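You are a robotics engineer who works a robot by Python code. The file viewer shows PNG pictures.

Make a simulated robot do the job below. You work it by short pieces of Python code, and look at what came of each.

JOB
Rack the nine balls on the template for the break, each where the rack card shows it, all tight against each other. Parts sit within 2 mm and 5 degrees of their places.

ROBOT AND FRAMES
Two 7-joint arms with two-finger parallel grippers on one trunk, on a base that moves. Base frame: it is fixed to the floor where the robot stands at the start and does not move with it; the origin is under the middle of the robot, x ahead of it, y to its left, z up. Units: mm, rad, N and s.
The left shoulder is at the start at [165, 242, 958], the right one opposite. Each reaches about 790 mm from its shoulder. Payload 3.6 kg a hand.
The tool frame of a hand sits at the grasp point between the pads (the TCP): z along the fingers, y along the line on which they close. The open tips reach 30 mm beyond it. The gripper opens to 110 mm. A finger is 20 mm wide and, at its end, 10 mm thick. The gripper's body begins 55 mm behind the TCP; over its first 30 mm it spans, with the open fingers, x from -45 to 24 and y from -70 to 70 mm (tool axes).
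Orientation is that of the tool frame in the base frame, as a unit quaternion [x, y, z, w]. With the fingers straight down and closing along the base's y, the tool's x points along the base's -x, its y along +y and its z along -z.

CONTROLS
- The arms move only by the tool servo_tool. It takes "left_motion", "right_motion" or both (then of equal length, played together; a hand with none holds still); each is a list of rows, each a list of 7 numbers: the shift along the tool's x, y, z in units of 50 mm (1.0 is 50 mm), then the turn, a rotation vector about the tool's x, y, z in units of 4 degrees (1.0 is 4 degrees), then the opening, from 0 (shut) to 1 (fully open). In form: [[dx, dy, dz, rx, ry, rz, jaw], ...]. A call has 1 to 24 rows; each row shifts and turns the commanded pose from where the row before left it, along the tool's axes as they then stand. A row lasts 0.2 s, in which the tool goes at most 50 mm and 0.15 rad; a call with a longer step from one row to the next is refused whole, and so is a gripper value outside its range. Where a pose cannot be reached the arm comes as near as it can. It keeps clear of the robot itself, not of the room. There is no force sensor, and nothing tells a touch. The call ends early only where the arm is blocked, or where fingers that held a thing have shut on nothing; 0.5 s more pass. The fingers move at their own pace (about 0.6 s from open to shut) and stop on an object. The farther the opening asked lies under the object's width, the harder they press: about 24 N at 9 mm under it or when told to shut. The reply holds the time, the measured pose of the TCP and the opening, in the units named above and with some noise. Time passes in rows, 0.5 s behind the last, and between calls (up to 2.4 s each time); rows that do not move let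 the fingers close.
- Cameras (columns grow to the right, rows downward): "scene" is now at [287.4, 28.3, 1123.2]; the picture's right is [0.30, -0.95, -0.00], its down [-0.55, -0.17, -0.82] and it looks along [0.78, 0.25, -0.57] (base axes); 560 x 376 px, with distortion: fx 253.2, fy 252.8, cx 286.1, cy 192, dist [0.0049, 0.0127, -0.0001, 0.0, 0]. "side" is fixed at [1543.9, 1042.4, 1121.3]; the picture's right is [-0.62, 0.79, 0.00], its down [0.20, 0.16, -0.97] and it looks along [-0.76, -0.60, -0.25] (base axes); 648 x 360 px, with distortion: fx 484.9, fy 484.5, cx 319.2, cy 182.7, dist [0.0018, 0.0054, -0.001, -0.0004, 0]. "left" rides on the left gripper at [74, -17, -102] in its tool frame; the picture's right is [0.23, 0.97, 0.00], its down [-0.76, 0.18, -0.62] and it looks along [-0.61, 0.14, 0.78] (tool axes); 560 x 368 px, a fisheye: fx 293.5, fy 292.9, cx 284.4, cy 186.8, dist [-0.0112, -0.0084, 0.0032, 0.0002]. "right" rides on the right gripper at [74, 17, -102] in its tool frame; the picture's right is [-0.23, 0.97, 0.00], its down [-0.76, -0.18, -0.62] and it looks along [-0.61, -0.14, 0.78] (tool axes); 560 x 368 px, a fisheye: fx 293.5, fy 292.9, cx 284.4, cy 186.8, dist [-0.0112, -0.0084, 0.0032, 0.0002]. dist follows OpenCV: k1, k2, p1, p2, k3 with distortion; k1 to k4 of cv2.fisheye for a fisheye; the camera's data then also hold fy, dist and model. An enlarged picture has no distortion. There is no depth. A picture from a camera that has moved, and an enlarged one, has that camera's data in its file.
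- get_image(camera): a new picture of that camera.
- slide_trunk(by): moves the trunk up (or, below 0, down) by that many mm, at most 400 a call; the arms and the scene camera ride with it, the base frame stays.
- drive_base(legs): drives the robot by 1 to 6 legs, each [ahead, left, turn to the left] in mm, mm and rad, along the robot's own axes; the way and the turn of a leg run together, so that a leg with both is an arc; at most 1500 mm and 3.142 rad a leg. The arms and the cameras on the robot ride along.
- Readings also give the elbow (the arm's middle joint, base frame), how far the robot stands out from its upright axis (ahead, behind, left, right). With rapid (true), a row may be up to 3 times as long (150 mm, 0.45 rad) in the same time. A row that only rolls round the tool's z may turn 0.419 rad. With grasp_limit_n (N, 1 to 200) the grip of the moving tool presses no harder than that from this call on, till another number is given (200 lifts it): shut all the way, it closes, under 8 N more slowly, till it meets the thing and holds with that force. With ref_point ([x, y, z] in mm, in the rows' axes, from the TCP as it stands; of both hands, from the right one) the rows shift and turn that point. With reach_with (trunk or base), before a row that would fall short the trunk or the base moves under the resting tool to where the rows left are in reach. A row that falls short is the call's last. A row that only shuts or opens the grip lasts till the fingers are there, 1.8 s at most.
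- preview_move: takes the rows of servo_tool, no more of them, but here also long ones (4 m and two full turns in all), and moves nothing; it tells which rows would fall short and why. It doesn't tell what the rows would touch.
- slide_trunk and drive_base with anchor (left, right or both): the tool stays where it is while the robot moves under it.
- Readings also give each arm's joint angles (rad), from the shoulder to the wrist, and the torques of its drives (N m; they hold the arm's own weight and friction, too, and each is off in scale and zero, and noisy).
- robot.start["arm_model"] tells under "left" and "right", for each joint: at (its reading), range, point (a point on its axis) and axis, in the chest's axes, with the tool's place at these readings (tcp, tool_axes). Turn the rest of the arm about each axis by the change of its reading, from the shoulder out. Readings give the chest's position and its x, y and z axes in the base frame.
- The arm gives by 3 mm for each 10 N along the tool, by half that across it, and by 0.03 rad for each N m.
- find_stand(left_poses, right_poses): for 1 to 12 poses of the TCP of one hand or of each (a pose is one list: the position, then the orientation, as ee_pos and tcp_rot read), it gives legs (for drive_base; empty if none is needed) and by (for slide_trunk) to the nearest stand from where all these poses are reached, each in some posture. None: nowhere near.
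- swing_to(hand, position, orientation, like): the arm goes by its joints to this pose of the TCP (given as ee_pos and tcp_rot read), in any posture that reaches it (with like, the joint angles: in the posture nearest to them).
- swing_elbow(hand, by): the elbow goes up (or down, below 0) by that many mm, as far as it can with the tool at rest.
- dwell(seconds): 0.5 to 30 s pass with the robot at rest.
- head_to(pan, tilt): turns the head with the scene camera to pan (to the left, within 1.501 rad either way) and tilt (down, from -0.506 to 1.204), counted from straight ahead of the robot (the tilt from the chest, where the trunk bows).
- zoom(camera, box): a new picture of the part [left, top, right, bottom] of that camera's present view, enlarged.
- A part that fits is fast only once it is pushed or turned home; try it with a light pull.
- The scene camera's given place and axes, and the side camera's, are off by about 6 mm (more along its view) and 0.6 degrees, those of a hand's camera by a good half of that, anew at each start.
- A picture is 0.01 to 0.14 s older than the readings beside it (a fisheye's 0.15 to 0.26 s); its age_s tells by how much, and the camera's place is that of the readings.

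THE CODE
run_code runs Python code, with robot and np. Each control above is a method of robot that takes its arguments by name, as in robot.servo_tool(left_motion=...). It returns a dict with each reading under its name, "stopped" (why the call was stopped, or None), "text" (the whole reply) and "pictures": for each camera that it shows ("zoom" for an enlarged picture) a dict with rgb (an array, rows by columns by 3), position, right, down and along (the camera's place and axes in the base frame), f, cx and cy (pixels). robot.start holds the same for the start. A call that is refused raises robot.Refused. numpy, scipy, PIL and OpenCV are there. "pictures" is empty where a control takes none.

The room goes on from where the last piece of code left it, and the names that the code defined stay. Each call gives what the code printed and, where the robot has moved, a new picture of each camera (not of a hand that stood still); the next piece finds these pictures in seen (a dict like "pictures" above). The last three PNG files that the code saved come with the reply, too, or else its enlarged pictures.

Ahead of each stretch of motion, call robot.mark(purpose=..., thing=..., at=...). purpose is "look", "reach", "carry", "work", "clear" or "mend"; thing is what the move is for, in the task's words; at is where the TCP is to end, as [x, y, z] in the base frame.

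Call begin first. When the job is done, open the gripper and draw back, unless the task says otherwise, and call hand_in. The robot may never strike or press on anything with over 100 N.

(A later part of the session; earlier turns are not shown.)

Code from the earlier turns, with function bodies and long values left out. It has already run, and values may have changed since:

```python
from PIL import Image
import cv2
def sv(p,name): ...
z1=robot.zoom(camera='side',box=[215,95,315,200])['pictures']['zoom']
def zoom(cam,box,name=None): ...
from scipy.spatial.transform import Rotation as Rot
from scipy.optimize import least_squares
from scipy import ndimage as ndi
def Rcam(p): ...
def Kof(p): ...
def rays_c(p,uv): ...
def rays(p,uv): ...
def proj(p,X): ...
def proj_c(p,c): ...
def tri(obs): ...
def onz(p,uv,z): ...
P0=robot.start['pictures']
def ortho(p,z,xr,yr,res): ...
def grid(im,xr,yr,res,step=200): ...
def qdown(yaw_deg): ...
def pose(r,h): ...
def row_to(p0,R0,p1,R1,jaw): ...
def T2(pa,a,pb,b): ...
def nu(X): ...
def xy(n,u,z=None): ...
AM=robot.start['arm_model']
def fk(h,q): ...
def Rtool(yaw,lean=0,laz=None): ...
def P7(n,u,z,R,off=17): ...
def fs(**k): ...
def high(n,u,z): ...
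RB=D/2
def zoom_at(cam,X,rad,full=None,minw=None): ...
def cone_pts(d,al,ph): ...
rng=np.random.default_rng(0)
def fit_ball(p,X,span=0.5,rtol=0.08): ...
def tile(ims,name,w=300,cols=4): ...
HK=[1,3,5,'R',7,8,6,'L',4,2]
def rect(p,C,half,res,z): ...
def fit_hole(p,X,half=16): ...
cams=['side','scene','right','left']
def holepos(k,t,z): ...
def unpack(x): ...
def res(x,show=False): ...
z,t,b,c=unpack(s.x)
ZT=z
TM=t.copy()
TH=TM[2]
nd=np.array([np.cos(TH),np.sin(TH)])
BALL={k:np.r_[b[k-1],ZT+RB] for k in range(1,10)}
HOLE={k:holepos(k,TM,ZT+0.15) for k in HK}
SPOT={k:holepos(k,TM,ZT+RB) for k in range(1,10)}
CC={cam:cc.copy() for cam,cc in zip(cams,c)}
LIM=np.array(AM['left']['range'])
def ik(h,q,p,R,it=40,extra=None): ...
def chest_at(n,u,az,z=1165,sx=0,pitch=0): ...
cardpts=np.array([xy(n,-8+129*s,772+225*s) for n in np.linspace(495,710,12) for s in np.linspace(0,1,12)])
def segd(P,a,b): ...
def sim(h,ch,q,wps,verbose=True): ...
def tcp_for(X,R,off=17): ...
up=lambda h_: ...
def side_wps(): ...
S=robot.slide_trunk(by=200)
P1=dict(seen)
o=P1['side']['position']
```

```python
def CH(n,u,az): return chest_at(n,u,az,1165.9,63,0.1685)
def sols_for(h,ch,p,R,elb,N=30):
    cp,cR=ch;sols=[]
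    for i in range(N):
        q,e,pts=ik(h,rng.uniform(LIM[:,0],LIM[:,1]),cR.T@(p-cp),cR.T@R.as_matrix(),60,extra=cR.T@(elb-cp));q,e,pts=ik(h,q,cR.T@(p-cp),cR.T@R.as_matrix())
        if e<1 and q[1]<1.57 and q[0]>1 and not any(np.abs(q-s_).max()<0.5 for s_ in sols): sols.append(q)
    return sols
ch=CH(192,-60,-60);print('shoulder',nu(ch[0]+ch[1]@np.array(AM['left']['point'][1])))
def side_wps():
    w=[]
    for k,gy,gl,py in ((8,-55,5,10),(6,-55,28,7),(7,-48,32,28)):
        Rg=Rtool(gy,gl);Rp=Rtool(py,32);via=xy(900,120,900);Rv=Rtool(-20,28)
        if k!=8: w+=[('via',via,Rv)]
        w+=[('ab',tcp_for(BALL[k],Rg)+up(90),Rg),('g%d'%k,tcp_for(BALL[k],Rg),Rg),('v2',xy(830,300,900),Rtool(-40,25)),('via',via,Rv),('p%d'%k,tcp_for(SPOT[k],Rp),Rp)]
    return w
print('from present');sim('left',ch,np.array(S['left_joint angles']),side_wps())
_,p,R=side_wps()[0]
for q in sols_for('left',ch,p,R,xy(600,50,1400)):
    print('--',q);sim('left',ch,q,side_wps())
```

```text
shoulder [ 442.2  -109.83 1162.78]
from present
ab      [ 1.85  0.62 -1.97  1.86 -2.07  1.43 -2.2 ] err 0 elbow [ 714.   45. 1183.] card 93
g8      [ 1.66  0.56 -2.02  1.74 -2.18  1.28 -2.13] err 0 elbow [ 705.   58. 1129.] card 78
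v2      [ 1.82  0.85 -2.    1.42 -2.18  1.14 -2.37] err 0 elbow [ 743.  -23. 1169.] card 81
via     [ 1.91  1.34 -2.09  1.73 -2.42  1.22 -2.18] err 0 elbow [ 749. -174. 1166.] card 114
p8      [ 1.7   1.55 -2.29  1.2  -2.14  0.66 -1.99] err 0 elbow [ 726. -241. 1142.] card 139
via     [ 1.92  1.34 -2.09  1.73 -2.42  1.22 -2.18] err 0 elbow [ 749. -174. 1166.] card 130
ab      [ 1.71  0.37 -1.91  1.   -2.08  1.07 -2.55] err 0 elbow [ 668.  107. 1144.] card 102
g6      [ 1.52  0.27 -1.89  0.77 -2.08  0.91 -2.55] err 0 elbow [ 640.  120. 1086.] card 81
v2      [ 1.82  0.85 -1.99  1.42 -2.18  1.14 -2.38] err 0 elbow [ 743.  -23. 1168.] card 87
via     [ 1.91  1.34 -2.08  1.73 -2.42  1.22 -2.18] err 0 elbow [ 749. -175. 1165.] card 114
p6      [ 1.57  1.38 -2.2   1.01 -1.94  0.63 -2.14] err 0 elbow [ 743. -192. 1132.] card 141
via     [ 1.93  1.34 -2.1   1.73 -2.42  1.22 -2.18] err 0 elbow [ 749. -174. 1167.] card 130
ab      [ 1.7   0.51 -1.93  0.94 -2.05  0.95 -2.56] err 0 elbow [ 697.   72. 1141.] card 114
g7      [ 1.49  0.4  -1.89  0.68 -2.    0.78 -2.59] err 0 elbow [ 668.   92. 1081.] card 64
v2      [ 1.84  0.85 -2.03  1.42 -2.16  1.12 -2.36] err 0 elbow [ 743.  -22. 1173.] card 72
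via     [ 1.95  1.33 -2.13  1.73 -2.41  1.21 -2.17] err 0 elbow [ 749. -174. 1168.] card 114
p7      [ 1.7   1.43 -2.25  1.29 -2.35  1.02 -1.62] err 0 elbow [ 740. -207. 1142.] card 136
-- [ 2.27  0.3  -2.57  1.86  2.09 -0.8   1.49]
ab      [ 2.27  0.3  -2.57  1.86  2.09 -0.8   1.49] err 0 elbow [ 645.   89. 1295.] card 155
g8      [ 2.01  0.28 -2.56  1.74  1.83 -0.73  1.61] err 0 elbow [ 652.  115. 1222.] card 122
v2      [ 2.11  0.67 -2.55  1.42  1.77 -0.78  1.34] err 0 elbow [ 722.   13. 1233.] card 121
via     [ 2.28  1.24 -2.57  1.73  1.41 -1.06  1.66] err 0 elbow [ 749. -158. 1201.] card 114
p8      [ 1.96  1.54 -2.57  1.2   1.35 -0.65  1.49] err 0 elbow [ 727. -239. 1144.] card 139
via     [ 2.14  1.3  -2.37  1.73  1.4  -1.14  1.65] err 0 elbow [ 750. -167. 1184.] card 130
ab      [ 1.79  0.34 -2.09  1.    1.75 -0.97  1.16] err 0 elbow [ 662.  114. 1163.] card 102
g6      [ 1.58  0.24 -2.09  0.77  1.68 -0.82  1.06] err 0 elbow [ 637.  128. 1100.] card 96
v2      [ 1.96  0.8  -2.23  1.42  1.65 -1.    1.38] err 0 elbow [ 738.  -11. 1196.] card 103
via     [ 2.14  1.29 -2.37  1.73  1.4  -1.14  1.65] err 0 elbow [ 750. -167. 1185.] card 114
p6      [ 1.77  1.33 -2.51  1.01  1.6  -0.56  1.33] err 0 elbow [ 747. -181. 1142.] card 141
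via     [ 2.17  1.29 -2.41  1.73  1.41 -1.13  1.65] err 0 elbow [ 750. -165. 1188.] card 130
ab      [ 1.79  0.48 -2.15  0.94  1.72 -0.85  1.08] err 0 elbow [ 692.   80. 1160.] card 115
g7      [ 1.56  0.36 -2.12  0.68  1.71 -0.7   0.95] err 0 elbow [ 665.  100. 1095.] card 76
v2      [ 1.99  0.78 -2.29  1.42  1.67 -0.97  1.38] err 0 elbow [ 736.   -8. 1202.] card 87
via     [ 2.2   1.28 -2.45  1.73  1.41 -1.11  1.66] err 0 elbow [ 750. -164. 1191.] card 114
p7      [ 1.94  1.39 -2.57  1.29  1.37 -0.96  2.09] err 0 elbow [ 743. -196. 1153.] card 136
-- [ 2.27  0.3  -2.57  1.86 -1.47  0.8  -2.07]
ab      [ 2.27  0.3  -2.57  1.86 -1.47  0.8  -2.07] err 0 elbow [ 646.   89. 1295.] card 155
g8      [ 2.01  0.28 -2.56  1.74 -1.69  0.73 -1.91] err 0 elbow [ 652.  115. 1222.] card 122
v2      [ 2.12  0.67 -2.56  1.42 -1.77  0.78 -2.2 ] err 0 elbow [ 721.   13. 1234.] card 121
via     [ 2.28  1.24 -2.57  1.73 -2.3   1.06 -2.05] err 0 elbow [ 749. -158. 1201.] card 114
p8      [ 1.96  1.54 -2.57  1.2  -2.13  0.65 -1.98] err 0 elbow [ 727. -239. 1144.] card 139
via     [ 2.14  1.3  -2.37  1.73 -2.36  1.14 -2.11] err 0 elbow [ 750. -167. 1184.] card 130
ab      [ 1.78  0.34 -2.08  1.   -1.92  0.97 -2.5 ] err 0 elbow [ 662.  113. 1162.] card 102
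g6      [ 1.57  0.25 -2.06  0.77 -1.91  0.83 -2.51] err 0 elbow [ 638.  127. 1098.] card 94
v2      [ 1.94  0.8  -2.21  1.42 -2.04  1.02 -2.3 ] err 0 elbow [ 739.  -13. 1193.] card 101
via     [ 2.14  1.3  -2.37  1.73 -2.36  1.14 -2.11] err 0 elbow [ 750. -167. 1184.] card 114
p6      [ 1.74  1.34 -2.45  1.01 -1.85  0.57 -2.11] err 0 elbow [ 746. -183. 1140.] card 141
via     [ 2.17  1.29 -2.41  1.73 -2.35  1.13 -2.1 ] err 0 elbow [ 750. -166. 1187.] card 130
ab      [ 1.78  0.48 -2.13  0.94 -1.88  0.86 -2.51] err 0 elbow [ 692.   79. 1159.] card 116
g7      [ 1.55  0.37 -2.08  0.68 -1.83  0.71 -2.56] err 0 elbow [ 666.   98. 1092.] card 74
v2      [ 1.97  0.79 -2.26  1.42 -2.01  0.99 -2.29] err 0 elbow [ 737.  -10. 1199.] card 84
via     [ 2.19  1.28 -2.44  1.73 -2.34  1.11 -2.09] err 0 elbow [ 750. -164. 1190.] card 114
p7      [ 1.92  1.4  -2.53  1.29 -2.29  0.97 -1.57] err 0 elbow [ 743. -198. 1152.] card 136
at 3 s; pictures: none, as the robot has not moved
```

```python
def PP(X,R,off=19): return list(tcp_for(X,R,off))+list(R.as_quat())
def side_wps(az):
    w=[]
    for k,gl,pl in ((6,22,38),(7,25,30),(8,0,0)):
        Rg=Rtool(az(BALL[k]),gl);Rp=Rtool(az(SPOT[k]),pl);via=xy(950,120,900);Rv=Rtool(-10,28)
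        if k!=6: w+=[('via',via,Rv)]
        if k==8: w+=[('v2',xy(830,300,900),Rtool(-35,20))]
        w+=[('ab',tcp_for(BALL[k],Rg)+up(90),Rg),('g%d'%k,tcp_for(BALL[k],Rg),Rg)]
        if k!=8: w+=[('v2',xy(860,300,900),Rtool(-30,25)),('via',via,Rv),('p%d'%k,tcp_for(SPOT[k],Rp),Rp)]
    return w
def azfrom(sh): return lambda X: np.degrees(np.arctan2(-(nu(X)[1]-sh[1]),nu(X)[0]-sh[0]))
for u0 in (110,160):
    ch=CH(192,u0,-60);sh=nu(ch[0]+ch[1]@np.array(AM['left']['point'][1]));print('shoulder',sh)
    q=sim('left',ch,np.array(S['left_joint angles']),side_wps(azfrom(sh)))
az=azfrom(sh)
fs(left_poses=[PP(SPOT[6],Rtool(az(SPOT[6]),38)),PP(BALL[6],Rtool(az(BALL[6]),10)),PP(BALL[7],Rtool(az(BALL[7]),10))])
ch=CH(1050,-810,-150);sh=nu(ch[0]+ch[1]@np.array(AM['left']['point'][1]));print('shoulder',sh);az=azfrom(sh)
w=[]
for k,gl,R in ((8,0,Rtool(-90,10)),(9,0,Rtool(-90,12)),(5,0,Rtool(30,5,-90)),(3,5,Rtool(-90,15)),(2,28,Rtool(-30,12,-70)),(1,0,Rtool(-90,22)),(4,38,Rtool(0,5,-80))):
    if k!=8: Rg=Rtool(az(BALL[k]),gl);w+=[('g%d'%k,tcp_for(BALL[k],Rg),Rg)]
    w+=[('p%d'%k,tcp_for(SPOT[k],R),R)]
q=sim('left',ch,q,w)
```

```text
shoulder [ 442.2    60.17 1162.78]
ab      [ 1.84  0.88 -2.01  1.76 -2.27  1.19 -2.35] err 0 elbow [ 746.  137. 1173.] card 172
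g6      [ 1.64  0.81 -2.02  1.63 -2.37  1.01 -2.22] err 0 elbow [ 738.  157. 1126.] card 131
v2      [ 1.89  1.36 -2.04  1.83 -2.39  1.23 -2.31] err 0 elbow [ 747.  -11. 1164.] card 123
via     [ 1.93  1.76 -2.03  1.74 -2.42  1.2  -2.43] err 0 elbow [ 697. -121. 1144.] card 127
p6      [ 1.7   1.55 -2.57  0.94 -1.78  0.32 -2.03] err 0 elbow [ 722.  -78. 1137.] card 165
via     [ 1.83  1.75 -1.95  1.74 -2.4   1.18 -2.41] err 0 elbow [ 698. -120. 1149.] card 160
ab      [ 1.78  1.04 -1.94  1.63 -2.28  1.16 -2.4 ] err 0 elbow [ 754.   89. 1160.] card 129
g7      [ 1.57  0.96 -1.94  1.48 -2.34  0.95 -2.26] err 0 elbow [ 748.  112. 1119.] card 110
v2      [ 1.82  1.37 -1.95  1.83 -2.4   1.25 -2.33] err 0 elbow [ 747.  -13. 1159.] card 113
via     [ 1.83  1.75 -1.95  1.74 -2.4   1.18 -2.41] err 0 elbow [ 698. -120. 1149.] card 127
p7      [ 1.9   1.82 -2.39  1.21 -2.11  0.69 -2.22] err 0 elbow [ 681. -141. 1132.] card 164
via     [ 1.81  1.75 -1.94  1.74 -2.4   1.18 -2.41] err 0 elbow [ 699. -120. 1150.] card 160
v2      [ 1.81  1.37 -1.92  1.89 -2.33  1.31 -2.44] err 0 elbow [ 747.  -14. 1159.] card 125
ab      [ 1.78  1.09 -1.94  2.41 -2.28  1.6  -2.28] err 0 elbow [ 755.   74. 1160.] card 123
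g8      [ 1.56  1.01 -2.02  2.27 -2.46  1.4  -2.17] err 0 elbow [ 751.   93. 1117.] card 87
shoulder [ 442.2   110.17 1162.78]
ab      [ 1.89  1.02 -2.07  1.94 -2.36  1.22 -2.24] err 0 elbow [ 753.  145. 1177.] card 168
g6      [ 1.67  0.94 -2.08  1.8  -2.48  1.04 -2.08] err 0 elbow [ 749.  168. 1134.] card 144
v2      [ 1.95  1.53 -2.08  1.93 -2.42  1.24 -2.39] err 0 elbow [ 731.  -11. 1157.] card 123
via     [ 1.97  1.9  -2.02  1.75 -2.4   1.19 -2.57] err 0 elbow [ 671. -102. 1133.] card 121
p6      [ 1.48  1.52 -2.55  0.8  -1.17  0.23 -2.41] err 0 elbow [ 724.  -23. 1131.] card 157
via     [ 1.65  1.86 -1.82  1.75 -2.31  1.08 -2.47] err 0 elbow [ 677.  -97. 1161.] card 156
ab      [ 1.66  1.2  -1.78  1.78 -2.42  1.27 -2.37] err 0 elbow [ 754.   89. 1146.] card 124
g7      [ 1.47  1.11 -1.81  1.64 -2.48  1.04 -2.21] err 0 elbow [ 751.  112. 1112.] card 107
v2      [ 1.64  1.54 -1.77  1.93 -2.43  1.25 -2.4 ] err 0 elbow [ 731.  -12. 1153.] card 108
via     [ 1.64  1.86 -1.81  1.75 -2.31  1.07 -2.47] err 0 elbow [ 677.  -97. 1162.] card 123
p7      [ 1.79  1.82 -2.38  1.1  -1.9   0.6  -2.28] err 0 elbow [ 681.  -91. 1139.] card 160
via     [ 1.61  1.86 -1.79  1.75 -2.3   1.06 -2.46] err 0 elbow [ 678.  -97. 1164.] card 157
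v2      [ 1.61  1.54 -1.72  1.99 -2.36  1.31 -2.51] err 0 elbow [ 730.  -13. 1154.] card 123
ab      [ 1.44  1.27 -1.61  2.51 -2.41  1.75 -2.31] err 14 elbow [ 750.   66. 1126.] card 117
g8      [ 1.2   1.2  -1.71  2.4  -2.64  1.55 -2.19] err 4 elbow [ 744.   72. 1088.] card 65
[[150.0, 75.0, 0.0], [0.0, 0.0, -1.047]] -100.0 n,u [165.15 -29.14] rel -76.547246040854
shoulder [1099.83 -559.8  1162.78]
p8      [ 1.19  1.66 -1.65  1.86 -2.22  1.09 -2.02] err 0 elbow [1257. -288. 1160.] card 365
g9      [ 1.13  2.14 -2.05  2.32 -2.33  0.75 -1.51] err 0 elbow [1349. -384. 1236.] card 387
p9      [ 1.19  1.52 -1.57  1.43 -2.02  1.07 -2.37] err 0 elbow [1222. -272. 1140.] card 336
g5      [ 1.27  1.3  -1.57  1.87 -2.24  1.4  -2.46] err 0 elbow [1161. -257. 1112.] card 299
p5      [ 1.14  1.34 -1.38  1.23 -2.01  1.3  -0.45] err 0 elbow [1175. -260. 1111.] card 272
g3      [ 1.41  1.02 -1.64  1.46 -2.16  1.36 -2.68] err 0 elbow [1072. -254. 1101.] card 206
p3      [ 1.25  1.37 -1.58  1.17 -2.    1.08 -2.48] err 0 elbow [1180. -260. 1120.] card 203
g2      [ 1.51  0.25 -2.03  0.44 -1.57  0.78 -3.  ] err 12 elbow [ 869. -365. 1079.] card 116
p2      [ 1.82  1.38 -2.34  1.13 -1.71  1.01 -1.55] err 0 elbow [1182. -258. 1149.] card 123
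g1      [ 1.8   0.57 -2.25  1.47 -1.73  1.1  -2.62] err 0 elbow [ 936. -293. 1162.] card 244
p1      [ 1.74  1.28 -2.36  1.   -1.62  0.74 -2.48] err 0 elbow [1152. -251. 1142.] card 220
g4      [ 1.39  0.78 -2.05  0.36 -1.32  0.52 -2.94] err 0 elbow [1008. -275. 1068.] card 149
p4      [ 2.07  1.58 -2.48  1.32 -1.8   1.12 -1.09] err 0 elbow [1238. -279. 1145.] card 157
at 3 s; pictures: scene, side
```

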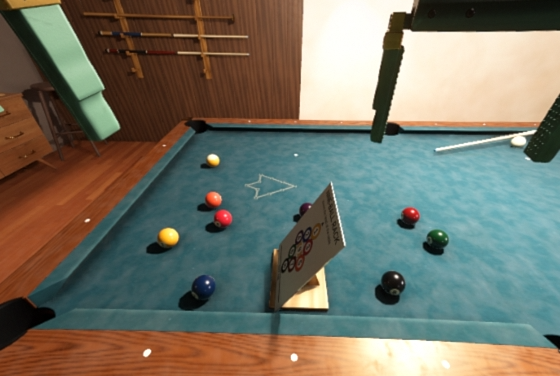

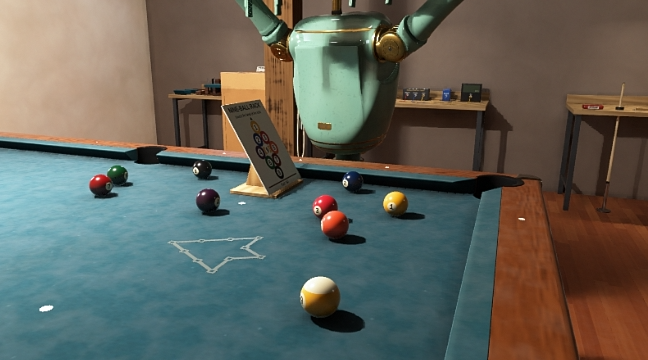

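```python
def corr_pic(p,C):
    # C=(R,t): reported frame -> map frame
    q=dict(p);q['position']=C[0].apply(p['position'])+C[1]
    for k in ('right','down','along'): q[k]=C[0].apply(p[k])
    return q
def mkC(o,cc): R=Rot.from_rotvec(cc[3:]);return (R,o+cc[:3]-R.apply(o))
CSIDE=mkC(P0['side']['position'],CC['side'])
def zoom_m(cam,X,rad,full,C):
    return corr_pic(zoom_at(cam,X,rad,corr_pic(full,C)),C)
def inview(fc,X,m=8):
    c=(X-fc['position'])@Rcam(fc)
    if c[2]<0.45*np.linalg.norm(c): return False
    uv=proj(fc,X)[0];H,W=fc['rgb'].shape[:2];return m<uv[0]<W-m and m<uv[1]<H-m
def locate(cam,C,balls=None,holes=None,show=True,full=None):
    if full is None: full=robot.get_image(camera=cam)['pictures'][cam]
    fc=corr_pic(full,C);obs=[];vs=[]
    for k in (BALL if balls is None else balls):
        if not inview(fc,BALL[k]): continue
        try: f=fit_ball(zoom_m(cam,BALL[k],48,full,C),BALL[k])
        except Exception as e: continue
        if f['n']>=110 and np.linalg.norm(f['X']-BALL[k])<25: obs.append((k,BALL[k],f));vs.append(f['vis'])
    for k in (HOLE if holes is None else holes):
        if not inview(fc,HOLE[k]): continue
        f=fit_hole(zoom_m(cam,HOLE[k],26,full,C),HOLE[k],half=24)
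        if f['ok'] and 40<f['area']<56: obs.append(('h%s'%k,HOLE[k],f));vs.append(f['vis'])
    o=fc['position']
    def rs(cc,full_=False):
        r=[];E=[]
        for k,X,f in obs:
            v=X-o-cc[:3];L=np.linalg.norm(v);e=(v/L-Rot.from_rotvec(cc[3:]).apply(f['d']))*L;r+=list(e/0.1);E.append(np.linalg.norm(e))
            if 'dist' in f: r.append((L/f['dist']-1)/0.004)
        if full_: return E
        return np.r_[r,cc[:3]/5,np.degrees(cc[3:])/0.5]
    s=least_squares(rs,np.zeros(6),loss='soft_l1',x_scale=[1,1,1,.002,.002,.002]);s=least_squares(rs,s.x,loss='cauchy',f_scale=2,x_scale=[1,1,1,.002,.002,.002])
    C2=mkC(o,s.x);Cn=(C2[0]*C[0],C2[0].apply(C[1])+C2[1])
    if show: print(cam,'corr',s.x[:3],np.degrees(s.x[3:]),'res',{k:round(float(e),2) for (k,_,_),e in zip(obs,rs(s.x,True))})
    return dict(C=Cn,full=full,fc=corr_pic(full,Cn),obs=obs,vs=vs)
I0=(Rot.identity(),np.zeros(3))
HE=[]
L=locate('left',I0);HE.append((0,S,L))
for r,pp in ((robot.start,P0['left']),(S,L['full'])):
    p,R=pose(r,'left');print(R.inv().apply(pp['position']-p),(R.inv().as_matrix()@Rcam(pp)).ravel()*100)
_=locate('scene',I0);_=locate('right',I0)
```

```text
left corr [ 0.59  4.71 -4.5 ] [-0.11  0.2  -0.14] res {1: 0.07, 2: 0.02, 3: 0.04, 4: 0.12, 5: 0.13, 8: 0.04, 9: 0.07, 'h1': 0.12, 'h3': 0.12, 'h5': 0.04, 'hR': 0.06, 'h7': 0.04, 'h8': 0.08, 'h6': 0.1, 'hL': 0.12, 'h4': 0.03, 'h2': 0.05}
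[  73.6  -18.5 -100.8] [ 22.89 -76.14 -60.66  97.34  17.93  14.23   0.04 -62.3   78.22]
[  73.58  -18.11 -102.12] [ 22.66 -76.17 -60.7   97.4   17.62  14.24  -0.15 -62.35  78.18]
scene corr [-3.22 -6.11  1.29] [-0.25 -0.17  0.67] res {1: 0.14, 2: 0.15, 3: 0.11, 5: 0.13, 6: 0.14, 7: 0.16, 8: 0.1, 9: 0.16, 'h1': 0.05, 'h3': 0.17, 'h5': 0.07, 'hR': 0.12, 'h7': 0.19, 'h8': 0.27, 'h6': 0.07, 'hL': 0.07, 'h4': 0.15, 'h2': 0.29}
right corr [-3.26 -2.62  5.71] [0.4  0.1  0.27] res {1: 0.14, 2: 0.02, 3: 0.07, 5: 0.02, 6: 0.07, 7: 0.1, 8: 0.07, 9: 0.05}
at 3 s; pictures: 215_zoom.png, 216_zoom.png, 217_zoom.png
```

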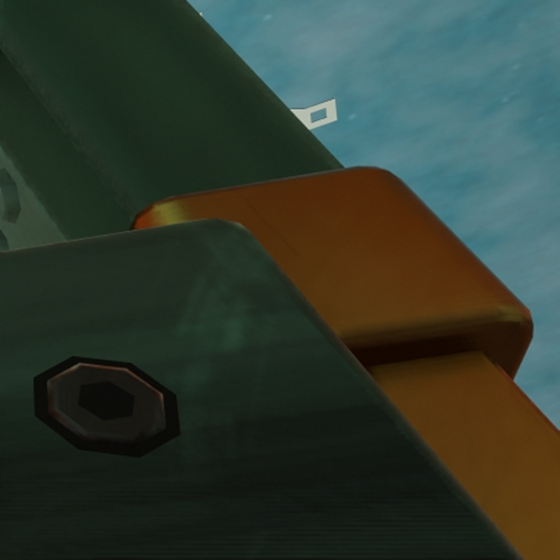

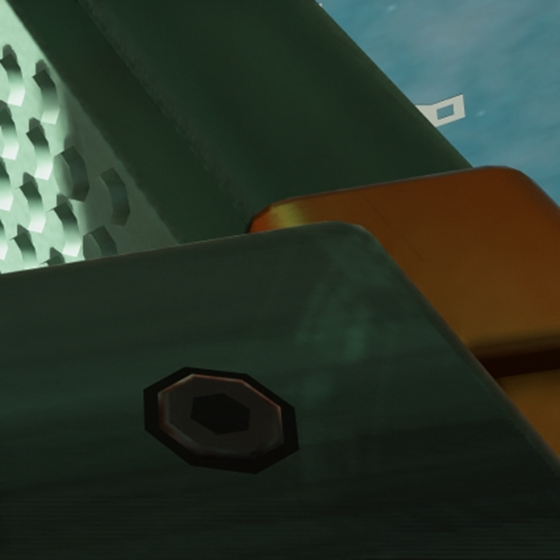

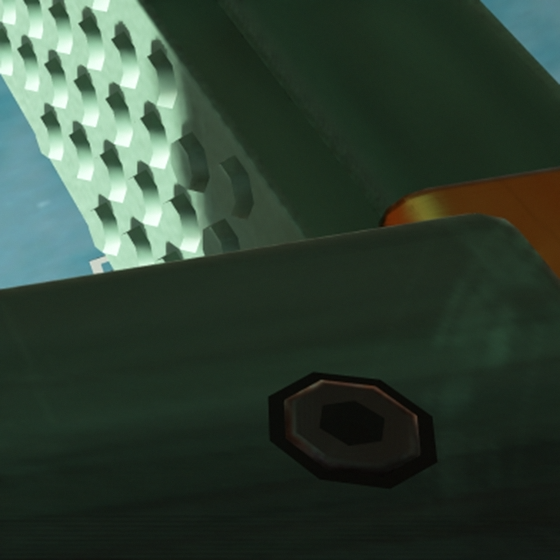

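```python
def arc(frm,to):
    th=(to[2]-frm[2]+np.pi)%(2*np.pi)-np.pi;a=-frm[2]-th/2;d=np.array(to[:2])-frm[:2]
    v=np.array([[np.cos(a),-np.sin(a)],[np.sin(a),np.cos(a)]])@d*(1 if abs(th)<1e-6 else (th/2)/np.sin(th/2))
    return [float(v[0]),float(v[1]),float(th)]
def stand(n,u,az): return np.r_[xy(n,u),TH+np.radians(az)]
def base(r): b=np.array(r['robot x, y, heading']);return b
def showbase(r): b=base(r);print('base',b,'n,u',nu(b[:2]),'az',np.degrees(b[2]-TH),r['stopped'])
robot.mark(purpose='reach',thing='6 ball',at=[824,-233,808])
leg=arc(base(S),stand(150,100,-55));print(leg)
S=robot.drive_base(legs=[leg]);showbase(S);print(S['text'])
```

```text
[184.4087084285618, 10.395169576073897, -0.6669296118497847]
base [170.9  -46.2   -0.66] n,u [150.65  92.99] az -54.20189203075191 None
t: 5.5
left_ee_pos: [566.9, -18.7, 1291.4]
left_tcp_rot: [0.321, 0.944, -0.024, 0.07]
left_gripper_width: 109.9
left_joint angles: [2.958, 1.012, -1.785, 2.032, -1.726, 2.506, -3.011]
left_joint torques: [6.35, -5.26, 3.87, -3.93, -0.07, 0.04, -0.03]
left_elbow: [590.0, 248.3, 1340.1]
right_ee_pos: [468.9, -334.4, 1269.5]
right_tcp_rot: [0.323, 0.946, 0.001, 0.001]
right_gripper_width: 109.8
right_joint angles: [2.541, 0.281, -1.667, 1.47, -1.597, 2.213, -2.697]
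right_joint torques: [11.6, 0.48, 5.16, -4.28, 0.01, 0.14, 0.0]
right_elbow: [218.8, -466.3, 1382.9]
trunk travel left (down, up): [-279.0, 484.0]
robot x, y, heading: [170.9, -46.2, -0.657]
stands out: [465.0, 294.0, 560.0, 365.0]
chest position: [220.8, -84.6, 1165.1]
chest axes: [[0.7795, -0.6034, -0.1681], [0.612, 0.7908, -0.0003], [0.1331, -0.1027, 0.9858]]
head pan, tilt: [0.309, 0.609]
at 6 s; pictures: scene, right, left, side
```

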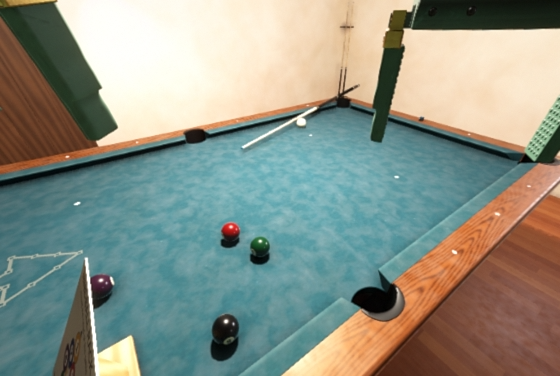

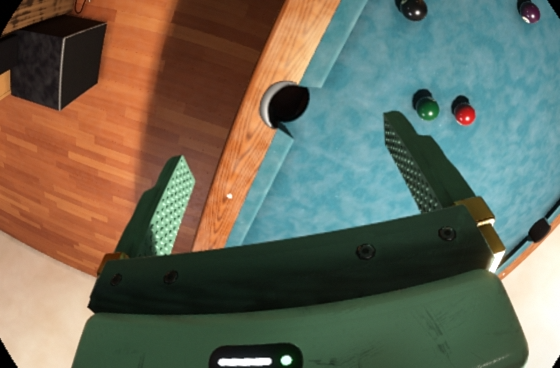

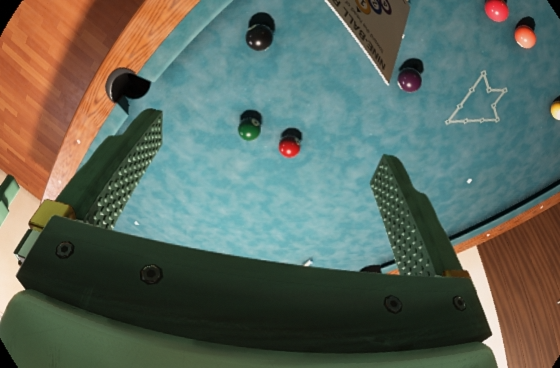

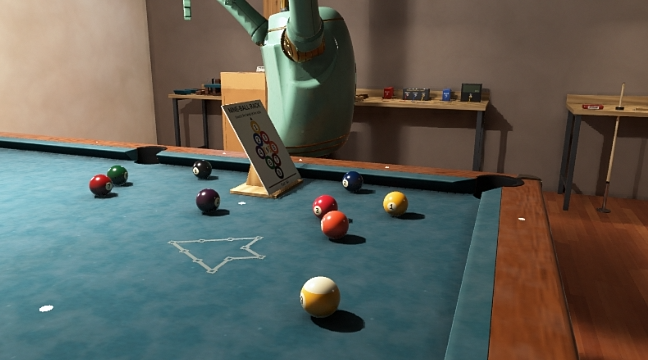

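```python
L=locate('left',I0);HE.append((1,S,L))
LR=locate('right',I0)
print('edge',nu(onz(LR['fc'],[(284,0),(252,90),(224,165),(193,247)],803)).round())
print('card top',[nu(tri([(L['fc']['position'],rays(L['fc'],(388,84))[0]),(corr_pic(z1,CSIDE)['position'],rays(corr_pic(z1,CSIDE),(176,37))[0])])[0])])
az=azfrom((440,30))
fs(left_poses=[PP(SPOT[6],Rtool(az(SPOT[6]),38)),PP(BALL[6],Rtool(az(BALL[6]),10)),PP(BALL[7],Rtool(az(BALL[7]),10)),high(430,20,1900)])
zoom('side',[255,110,385,180],'waist');
```

```text
left corr [ 5.29  7.1  -3.52] [0.06 0.34 0.71] res {4: 0.18, 5: 0.13, 6: 0.05, 7: 0.06, 8: 0.28, 'h1': 0.09, 'h3': 0.12, 'h5': 0.08, 'hR': 0.04, 'h7': 0.07, 'h8': 0.08, 'h6': 0.05, 'hL': 0.08, 'h4': 0.13, 'h2': 0.05}
right corr [ 1.94 -0.17  5.59] [ 0.57 -0.07  0.68] res {4: 0.03, 6: 0.08, 7: 0.11}
edge [[ 334.  395.  803.]
 [ 347.  591.  803.]
 [ 349.  791.  803.]
 [ 338. 1128.  803.]]
card top [array([701.87, 123.79, 997.96])]
[[75.0, 0.0, 0.0]] 0.0 n,u [71.89 21.37] rel -16.558564890656818
at 6 s; pictures: scene, side, waist.png
```

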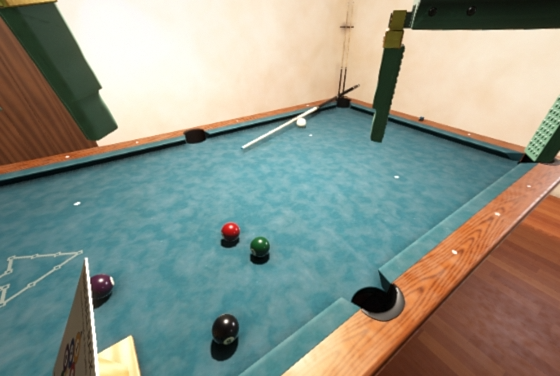

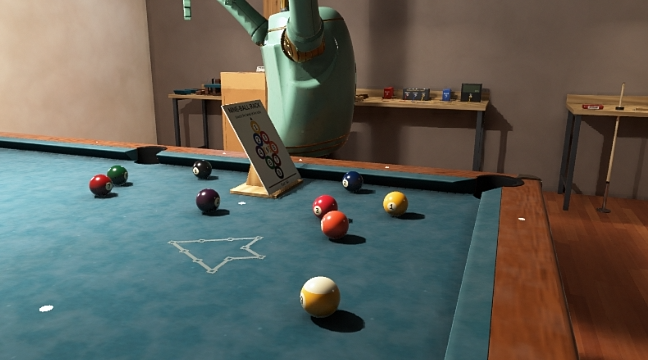

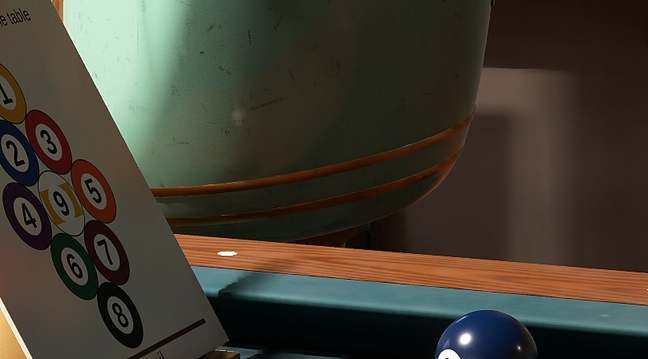

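```python
robot.mark(purpose='reach',thing='6 ball',at=[824,-233,808])
b=base(S);S=robot.drive_base(legs=[arc(b,np.r_[b[:2]+44*nd,b[2]])]);showbase(S);print(S['text'].split('head pan')[1])
S=robot.head_to(pan=0.95,tilt=0.68)
MOUNT=np.array([74,-17.3,-101.7]);RCT=np.array([[.2285,-.7613,-.6067],[.9735,.1787,.1424],[0,-.6232,.7821]]);RCT=Rot.from_matrix(RCT)
def tcp_from(full):
    R=Rot.from_matrix(Rcam(full))*RCT.inv();return full['position']-R.apply(MOUNT),R
STAND=2
L=locate('left',L['C']);HE.append((STAND,S,L))
def fit_he(show=True):
    global XH,WS
    ns=max(h[0] for h in HE)+1
    def un(x): return (Rot.from_rotvec(x[3:6]),x[:3]),[(Rot.from_euler('z',w[2]),np.r_[w[:2],x[6]]) for w in x[7:].reshape(-1,3)]
    def rs(x,full=False):
        X,W=un(x);r=[]
        for st,_,L in HE:
            p,R=tcp_from(L['full']);w=W[st]
            e=w[0].apply(p+R.apply(MOUNT+X[1]))+w[1]-L['fc']['position']
            a=np.degrees((w[0]*R*X[0]*RCT*Rot.from_matrix(Rcam(L['fc'])).inv()).as_rotvec())
            if full: print(st,e,a)
            r+=list(e/0.5)+list(a/0.06)
        return np.r_[r,x[:3]/3.5,np.degrees(x[3:6])/0.35,x[6]/3,x[7:9]/4,x[9]/0.005,x[10:]/200]
    s=least_squares(rs,np.zeros(7+3*ns),loss='soft_l1',x_scale='jac');XH,WS=un(s.x)
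    if show: rs(s.x,True)
    print('mount',s.x[:3],np.degrees(s.x[3:6]),'dz',round(s.x[6],2),'W',s.x[-3:-1],np.degrees(s.x[-1]).round(2))
fit_he()
def cur():
    full=robot.get_image(camera='left')['pictures']['left'];p,R=tcp_from(full);w=WS[STAND]
    return w[0].apply(p)+w[1],w[0]*R,full
def Cleft(full):
    p,R=tcp_from(full);w=WS[STAND];Rc=w[0]*R*XH[0]*R.inv();o=w[0].apply(p+R.apply(MOUNT+XH[1]))+w[1]
    return (Rc,o-Rc.apply(full['position']))
def to_base(p): w=WS[STAND];return [round(float(v),1) for v in w[0].inv().apply(np.asarray(p)-w[1])]
from scipy.spatial.transform import Slerp
def plan(wps,jaw0,jaw1=None,v=42,v0=14,v1=8,sm=22,start=None,wmax=0.135):
    p0,R0=cur()[:2] if start is None else start
    P=np.array([p0]+[w[0] for w in wps]);Rs=Rot.concatenate([R0]+[w[1] for w in wps]);k=v/wmax
    seg=np.maximum(np.maximum(np.linalg.norm(np.diff(P,axis=0),axis=1),k*(Rs[:-1].inv()*Rs[1:]).magnitude()),1e-3);s=np.r_[0,np.cumsum(seg)]
    ss=np.linspace(0,s[-1],max(int(s[-1]),20));Pd=np.stack([np.interp(ss,s,P[:,i]) for i in range(3)],1);Q=Slerp(s,Rs)(np.clip(ss,0,s[-1])).as_quat()
    for i in range(1,len(Q)):
        if Q[i]@Q[i-1]<0: Q[i]*=-1
    A=np.c_[Pd,Q]
    if len(wps)>1 and sm>0:
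        sg=sm/(ss[1]-ss[0]);m=min(int(4*sg),len(A)-1);Ap=np.r_[2*A[0]-A[m:0:-1],A,2*A[-1]-A[-2:-m-2:-1]];B=ndi.gaussian_filter1d(Ap,sg,axis=0,mode='nearest')[m:-m];B[0]=A[0];B[-1]=A[-1];A=B
    Rd=Rot.from_quat(A[:,3:]);sl=np.r_[0,np.cumsum(np.maximum(np.maximum(np.linalg.norm(np.diff(A[:,:3],axis=0),axis=1),k*(Rd[:-1].inv()*Rd[1:]).magnitude()),1e-6))]
    n=1
    while True:
        i=np.arange(n);st=np.minimum(v,np.minimum(v0+14*i,v1+max(v1,6)*(n-1-i)))
        if st.sum()>=sl[-1]: break
        n+=1
    sv_=np.clip(np.cumsum(st)*sl[-1]/st.sum(),0,sl[-1]);Pn=np.stack([np.interp(sv_,sl,A[:,i]) for i in range(3)],1);Rn=Slerp(sl,Rd)(sv_)
    rows=[];p,R=p0,R0
    for i in range(n):
        j=jaw0 if (jaw1 is None or i<min(4,n//2)) else jaw1
        rows.append([float(x) for x in row_to(p,R,Pn[i],Rn[i],j)]);p,R=Pn[i],Rn[i]
    return rows,Pn,Rn
def check(pl,every=3):
    rows,Pn,Rn=pl;w=WS[STAND];cp=w[0].apply(S['chest position'])+w[1];cR=w[0].as_matrix()@np.array(S['chest axes']).T;q=np.array(S['left_joint angles'])
    for i in range(len(rows)):
        q,e,pts=ik('left',q,cR.T@(Pn[i]-cp),cR.T@Rn[i].as_matrix());W=pts@cR.T+cp
        if i%every==0 or i==len(rows)-1: print(i,nu(Pn[i]).round(),q,'err %.0f'%e,'elb',nu(W[3]).round(),'card %.0f %.0f %.0f'%(segd(cardpts,W[1],W[3]),segd(cardpts,W[3],W[5]),segd(cardpts,W[5],Pn[i])),'cam %.0f'%np.linalg.norm(cardpts-Pn[i]-Rn[i].apply(MOUNT),axis=1).min())
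    print(len(rows),robot.preview_move(left_motion=rows[:24])['text'])
def go(rows):
    global S
    for i in range(0,len(rows),24):
        S=robot.servo_tool(left_motion=rows[i:i+24]);tail=S['text'].split('head pan')[-1].split('\n')[1:]
        if S['stopped'] or any(t.strip() for t in tail): print('!!',S['stopped'],tail)
        if S['stopped']: break
    p,R,_=cur();w=WS[STAND]
    print('t',S['t'],'tcp',nu(p),'w',S['left_gripper_width'],'q',np.array(S['left_joint angles']),'elbow',nu(w[0].apply(S['left_elbow'])+w[1]).round(),'chest z',S['chest position'][2])
    return not S['stopped']
OFF=17
Rg=Rtool(-54,22);pg=tcp_for(BALL[6],Rg,OFF)
pl=plan([(pg-Rg.apply([0,0,130]),Rg),(pg-Rg.apply([0,0,60]),Rg)],1.0,0.75);check(pl)
```

```text
base [214.8  -35.9   -0.66] n,u [195.66  95.63] az -54.25918781026499 None
, tilt: [0.309, 0.609]
left corr [ 3.97 -7.66 -0.95] [ 0.09 -0.02 -0.86] res {4: 0.16, 5: 0.5, 6: 0.02, 7: 0.11, 8: 0.14, 'h1': 0.03, 'h3': 0.05, 'h5': 0.06, 'hR': 0.11, 'h7': 0.1, 'h8': 0.16, 'h6': 0.04, 'hL': 0.05, 'h4': 0.1, 'h2': 0.03}
0 [-0.   -0.04  0.18] [-0.    0.09  0.  ]
1 [-0.   0.  -0.8] [ 0.02 -0.04 -0.  ]
2 [-0.    0.    0.37] [-0.07 -0.02 -0.  ]
mount [0.18 2.03 2.57] [0.13 0.29 0.09] dz -1.76 W [ 7.65 -1.15] -0.04
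0 [ 591.  188. 1278.] [ 2.92  1.02 -1.78  2.06 -1.72  2.45 -2.97] err 0 elb [ 693.  -63. 1332.] card 199 382 289 cam 370
3 [ 617.  245. 1191.] [ 2.65  1.05 -1.78  2.2  -1.78  2.09 -2.71] err 0 elb [ 720.  -35. 1298.] card 199 334 231 cam 284
6 [ 646.  310. 1093.] [ 2.36  1.01 -1.87  2.22 -1.97  1.76 -2.51] err 0 elb [ 739.    6. 1265.] card 199 273 212 cam 210
9 [675. 374. 995.] [ 2.09  0.89 -1.95  2.06 -2.18  1.47 -2.36] err 0 elb [ 748.   60. 1226.] card 197 213 243 cam 192
12 [701. 427. 903.] [ 1.85  0.75 -1.98  1.81 -2.3   1.25 -2.27] err 0 elb [ 744.  110. 1176.] card 179 165 262 cam 231
15 [711. 441. 861.] [ 1.75  0.69 -1.98  1.68 -2.32  1.16 -2.27] err 0 elb [ 739.  127. 1151.] card 155 144 265 cam 254
16 every row is in reach
at 8 s; pictures: scene, right, left, side, 258_zoom.png, 259_zoom.png, 260_zoom.png
```

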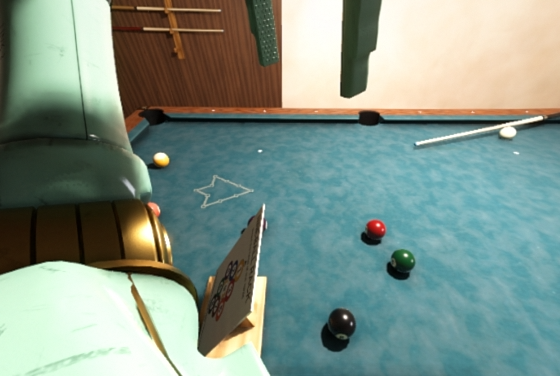

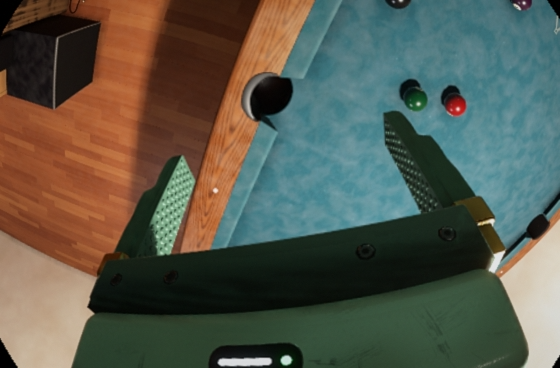

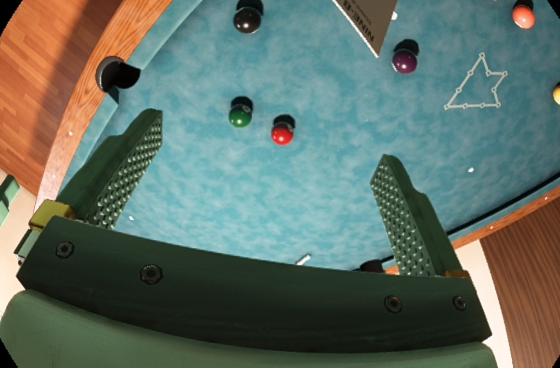

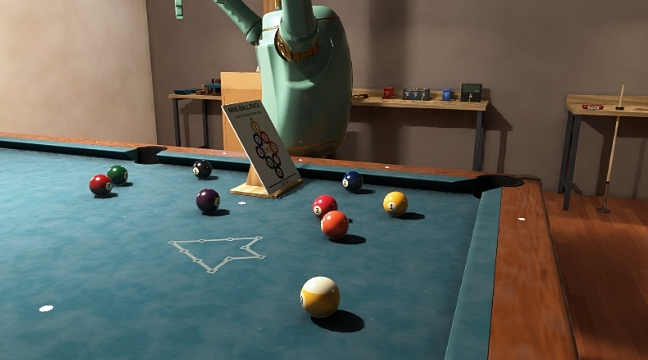

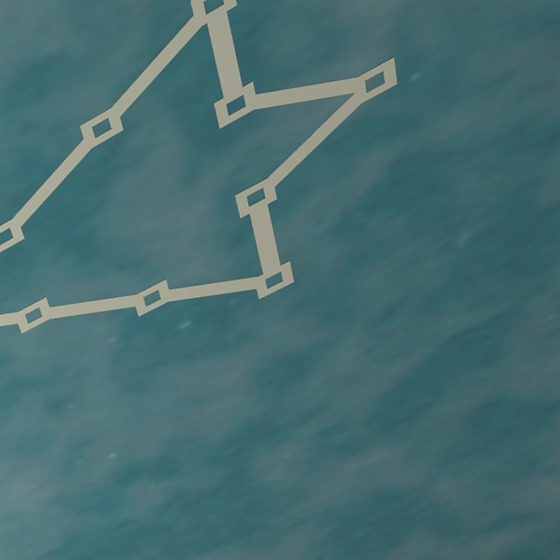

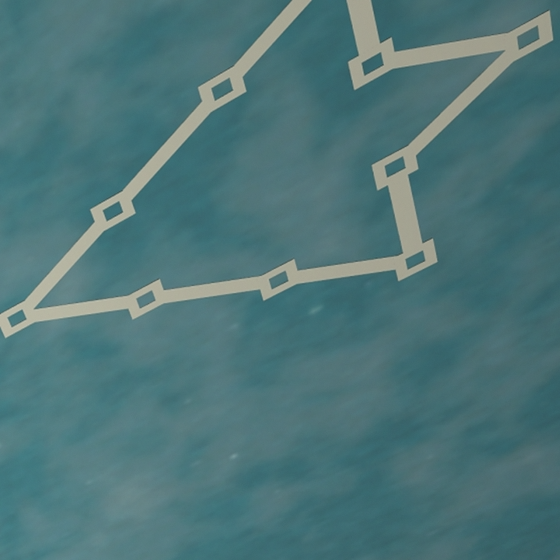

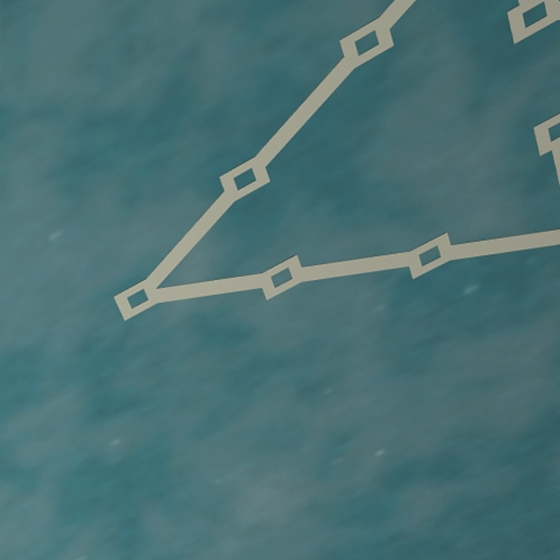

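```python
robot.mark(purpose='reach',thing='6 ball',at=to_base(pg))
go(pl[0]);p,R,full=cur();print('err',p-pl[1][-1],np.degrees((R*Rg.inv()).as_rotvec()))
def ball_hand(X,full):
    return fit_ball(zoom_m('left',X,40,full,Cleft(full)),X,span=0.3)
f=ball_hand(BALL[6],full);print(f['n'],f['X']-BALL[6],'tool',R.inv().apply(f['X']-p))
def side_at(X,rad): return zoom_m('side',X,rad,P0['side'],CSIDE)
def draw_fingers(pic,p,R,w):
    im=pic['rgb'].copy()
    for sg in (-1,1):
        for zz in (30,):
            q=proj(pic,p+R.apply([[x,sg*(w/2+y),zz] for x,y in ((-10,0),(10,0),(10,10),(-10,10))]));cv2.polylines(im,[(q*16).astype(np.int32)],True,(255,0,255),1,cv2.LINE_AA,4)
    return im
Image.fromarray(draw_fingers(side_at(p-up(25),75),p,R,S['left_gripper_width'])).save('a.png')
Image.fromarray(draw_fingers(zoom_m('left',p+R.apply([0,0,25]),65,full,Cleft(full)),p,R,S['left_gripper_width'])).save('b.png')
sv(side_at(p+up(70),180),'c.png')
```

```text
t 12.0 tcp [710.34 442.29 861.96] w 83.4 q [ 1.7   0.7  -1.91  1.69 -2.35  1.21 -2.3 ] elbow [ 740.  122. 1140.] chest z 1166.1
err [-0.12 -1.43  1.38] [0.01 0.24 0.05]
161 [-0.6  -1.67  0.28] tool [ 0.37 -0.33 77.94]
at 12 s; pictures: scene, left, side, a.png, b.png, c.png
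```

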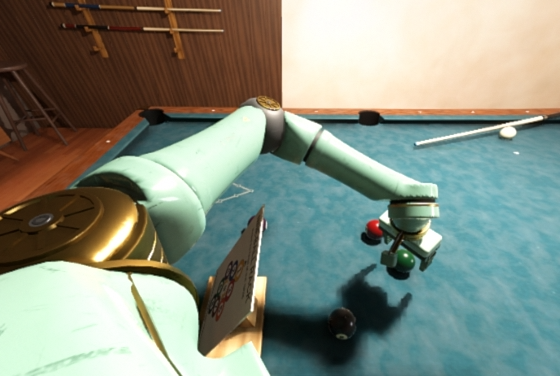

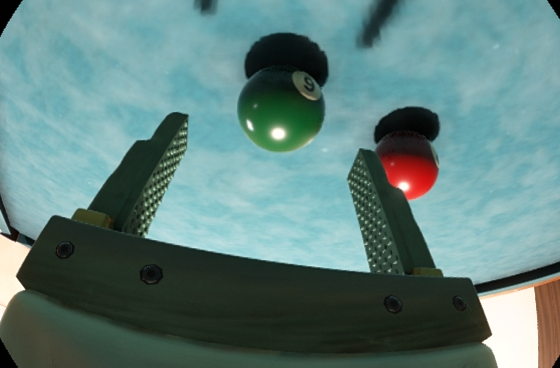

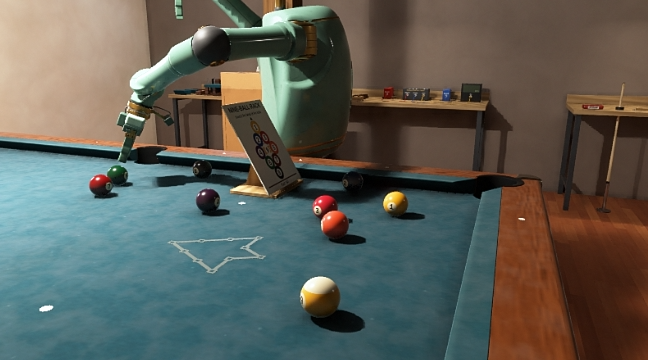

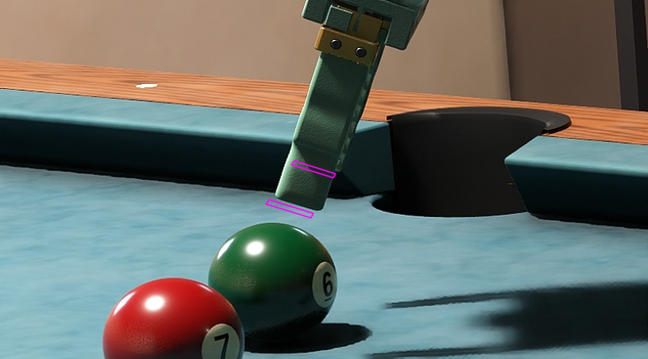

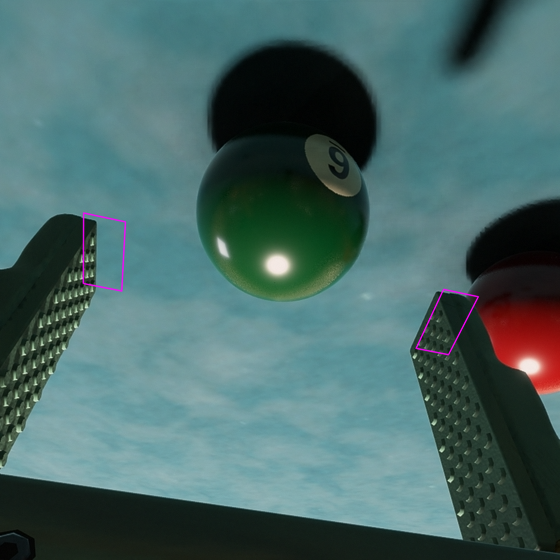

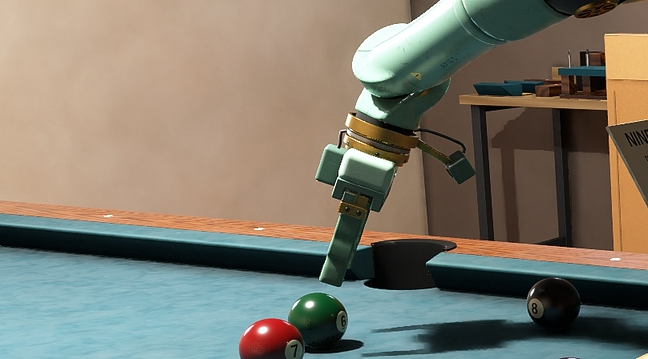

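```python
FZ=[]
for sg in (-1,1):
    q=zoom_at('left',np.array(to_base(p+R.apply([0,sg*45-5,25]))),22,full);FZ.append(q)
    Image.fromarray(np.clip(255*(q['rgb']/255.)**0.55,0,255).astype(np.uint8)).save('f%d.png'%(sg+1))
q=side_at(p+R.apply([0,20,25]),20);FZ.append(q);Image.fromarray(np.clip(255*(q['rgb']/255.)**0.6,0,255).astype(np.uint8)).save('f3.png')
```

```text
at 12 s; pictures: f0.png, f2.png, f3.png
```

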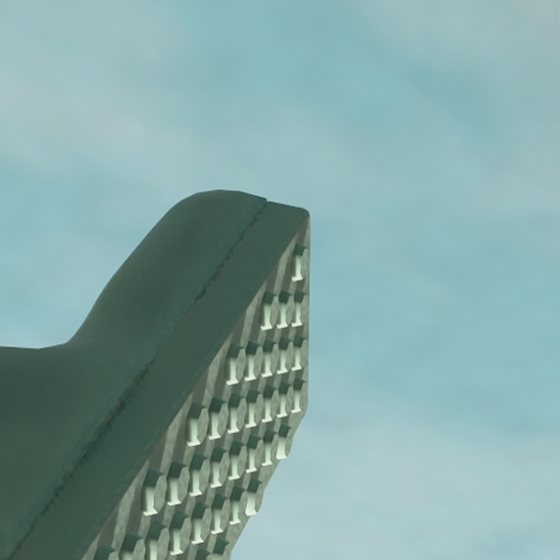

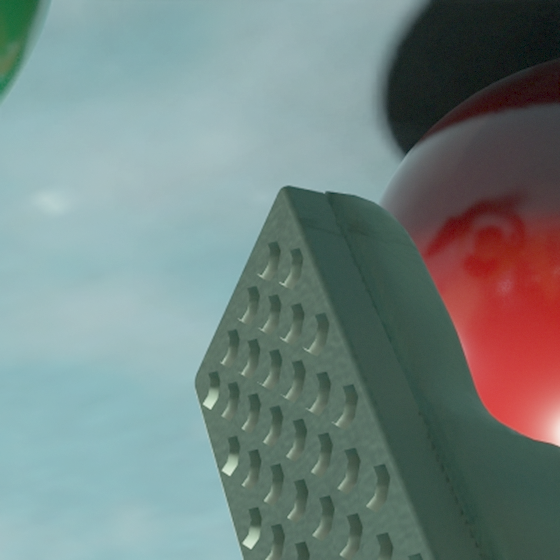

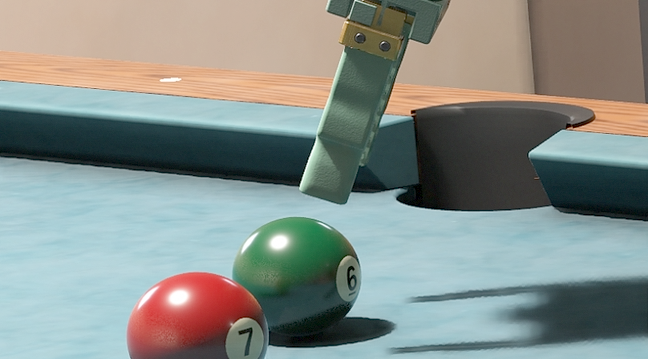

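```python
RAW=[]
def add_raw(st,full,obs,C):
    Rc=Rcam(corr_pic(full,C));p,R=tcp_from(full)
    RAW.append(dict(st=st,p=p,R=R,X=np.array([o[1] for o in obs]),d=np.array([o[2]['d']@Rc for o in obs]),L=np.array([o[2].get('dist',np.nan) for o in obs]),k=[o[0] for o in obs]))
add_raw(0,HE[0][2]['full'],HE[0][2]['obs'],I0);add_raw(1,HE[1][2]['full'],HE[1][2]['obs'],I0);add_raw(2,HE[2][2]['full'],HE[2][2]['obs'],HE[1][2]['C'])
C=Cleft(full);L=locate('left',C,balls=[6,7,8],holes=[],full=full);add_raw(2,full,L['obs'],C)
FD=np.r_[rays_c(FZ[0],[(310,209),(308,414)]),rays_c(FZ[1],[(285,185),(194,383)])];FS=np.array([[1,-1],[-1,-1],[1,1],[-1,1]])
SIDEF=[(tcp_from(full),rays(FZ[2],(323,197.5))[0],FZ[2]['position'])]
HELD=[]   # held-ball centres in camera axes
XS=None
def fit_he(show=True):
    global XH,WS,XS
    ns=max(h['st'] for h in RAW)+1
    def un(x): return (Rot.from_rotvec(x[3:6]),x[:3]),[(Rot.from_euler('z',w[2]),np.r_[w[:2],x[6]]) for w in x[9:].reshape(-1,3)]
    def rs(x,full=False):
        X,W=un(x);r=[];Rct=X[0]*RCT;m=MOUNT+X[1]
        for h in RAW:
            w=W[h['st']];o=w[0].apply(h['p']+h['R'].apply(m))+w[1];d=(w[0]*h['R']*Rct).apply(h['d'])
            v=h['X']-o;Ln=np.linalg.norm(v,axis=1);e=v-d*Ln[:,None];wt=1/np.sqrt(max(1,len(Ln)/3));dl=np.nan_to_num(Ln-h['L'])
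            r+=list((wt*e/(0.2+0.0006*Ln[:,None])).ravel())+list(wt*dl/(0.3+0.004*Ln))
            if full: print(h['st'],h['k'][:4],'mean',e.mean(0),'max %.2f'%np.linalg.norm(e,axis=1).max(),'dl',dl[:4])
        v=np.c_[FS*[10+x[7],42.7+x[8]],np.full(4,30)]-m;e=v-Rct.apply(FD)*np.linalg.norm(v,axis=1)[:,None];r+=list(e.ravel()/0.25)+[x[7]/0.5,x[8]/0.5]
        if full: print('fingers',np.linalg.norm(e,axis=1),x[7:9])
        for (p,R),d,o in SIDEF:
            v=W[2][0].apply(p+R.apply([0,46,30]))+W[2][1]-o;e=v-d*np.linalg.norm(v);r+=list(e/0.7)
            if full: print('side finger',e)
        for c in HELD: r.append((Rct.apply(c)+m)[1]/0.4)
        return np.r_[r,x[:3]/3.5,np.degrees(x[3:6])/0.35,x[6]/3,x[9:11]/6,x[11]/0.01,x[12:]/200]
    x0=np.zeros(9+3*ns)
    if XS is not None: x0[:len(XS)]=XS
    s=least_squares(rs,x0,loss='soft_l1',x_scale='jac');XH,WS=un(s.x);XS=s.x
    if show: rs(s.x,True)
    print('mount',s.x[:3],np.degrees(s.x[3:6]),'dz',round(s.x[6],2),'W',s.x[-3:-1],np.degrees(s.x[-1]).round(2))
fit_he()
p,R,full=cur();f=ball_hand(BALL[6],full);print(f['n'],f['X']-BALL[6],'tool',R.inv().apply(f['X']-p))
Image.fromarray(draw_fingers(side_at(p-up(25),75),p,R,S['left_gripper_width'])).save('a.png')
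Image.fromarray(draw_fingers(zoom_m('left',p+R.apply([0,0,25]),65,full,Cleft(full)),p,R,S['left_gripper_width'])).save('b.png')
```

```text
left corr [ 0.29  1.18 -0.36] [ 0.09 -0.08  0.13] res {6: 0.02, 7: 0.01}
0 [1, 2, 3, 4] mean [-0.   -0.02 -0.01] max 0.62 dl [ 0.78 -4.05  2.09 -8.75]
1 [4, 5, 6, 7] mean [0.01 0.01 0.07] max 0.55 dl [-2.44  1.36 -5.4  -0.18]
2 [4, 5, 6, 7] mean [-0.02 -0.03 -0.02] max 0.53 dl [ -1.42 -10.97  -4.62   0.99]
2 [6, 7] mean [ 0.03 -0.02  0.04] max 0.16 dl [0.11 1.09]
fingers [0.08 0.15 0.08 0.09] [0.03 0.39]
side finger [ 0.44 -0.58  1.43]
mount [-0.23  6.69  6.48] [0.12 0.15 0.38] dz 1.07 W [ 2.52 -5.57] 0.25
162 [-0.17  0.15  0.03] tool [-0.55  3.99 81.61]
at 12 s; pictures: a.png, b.png
```

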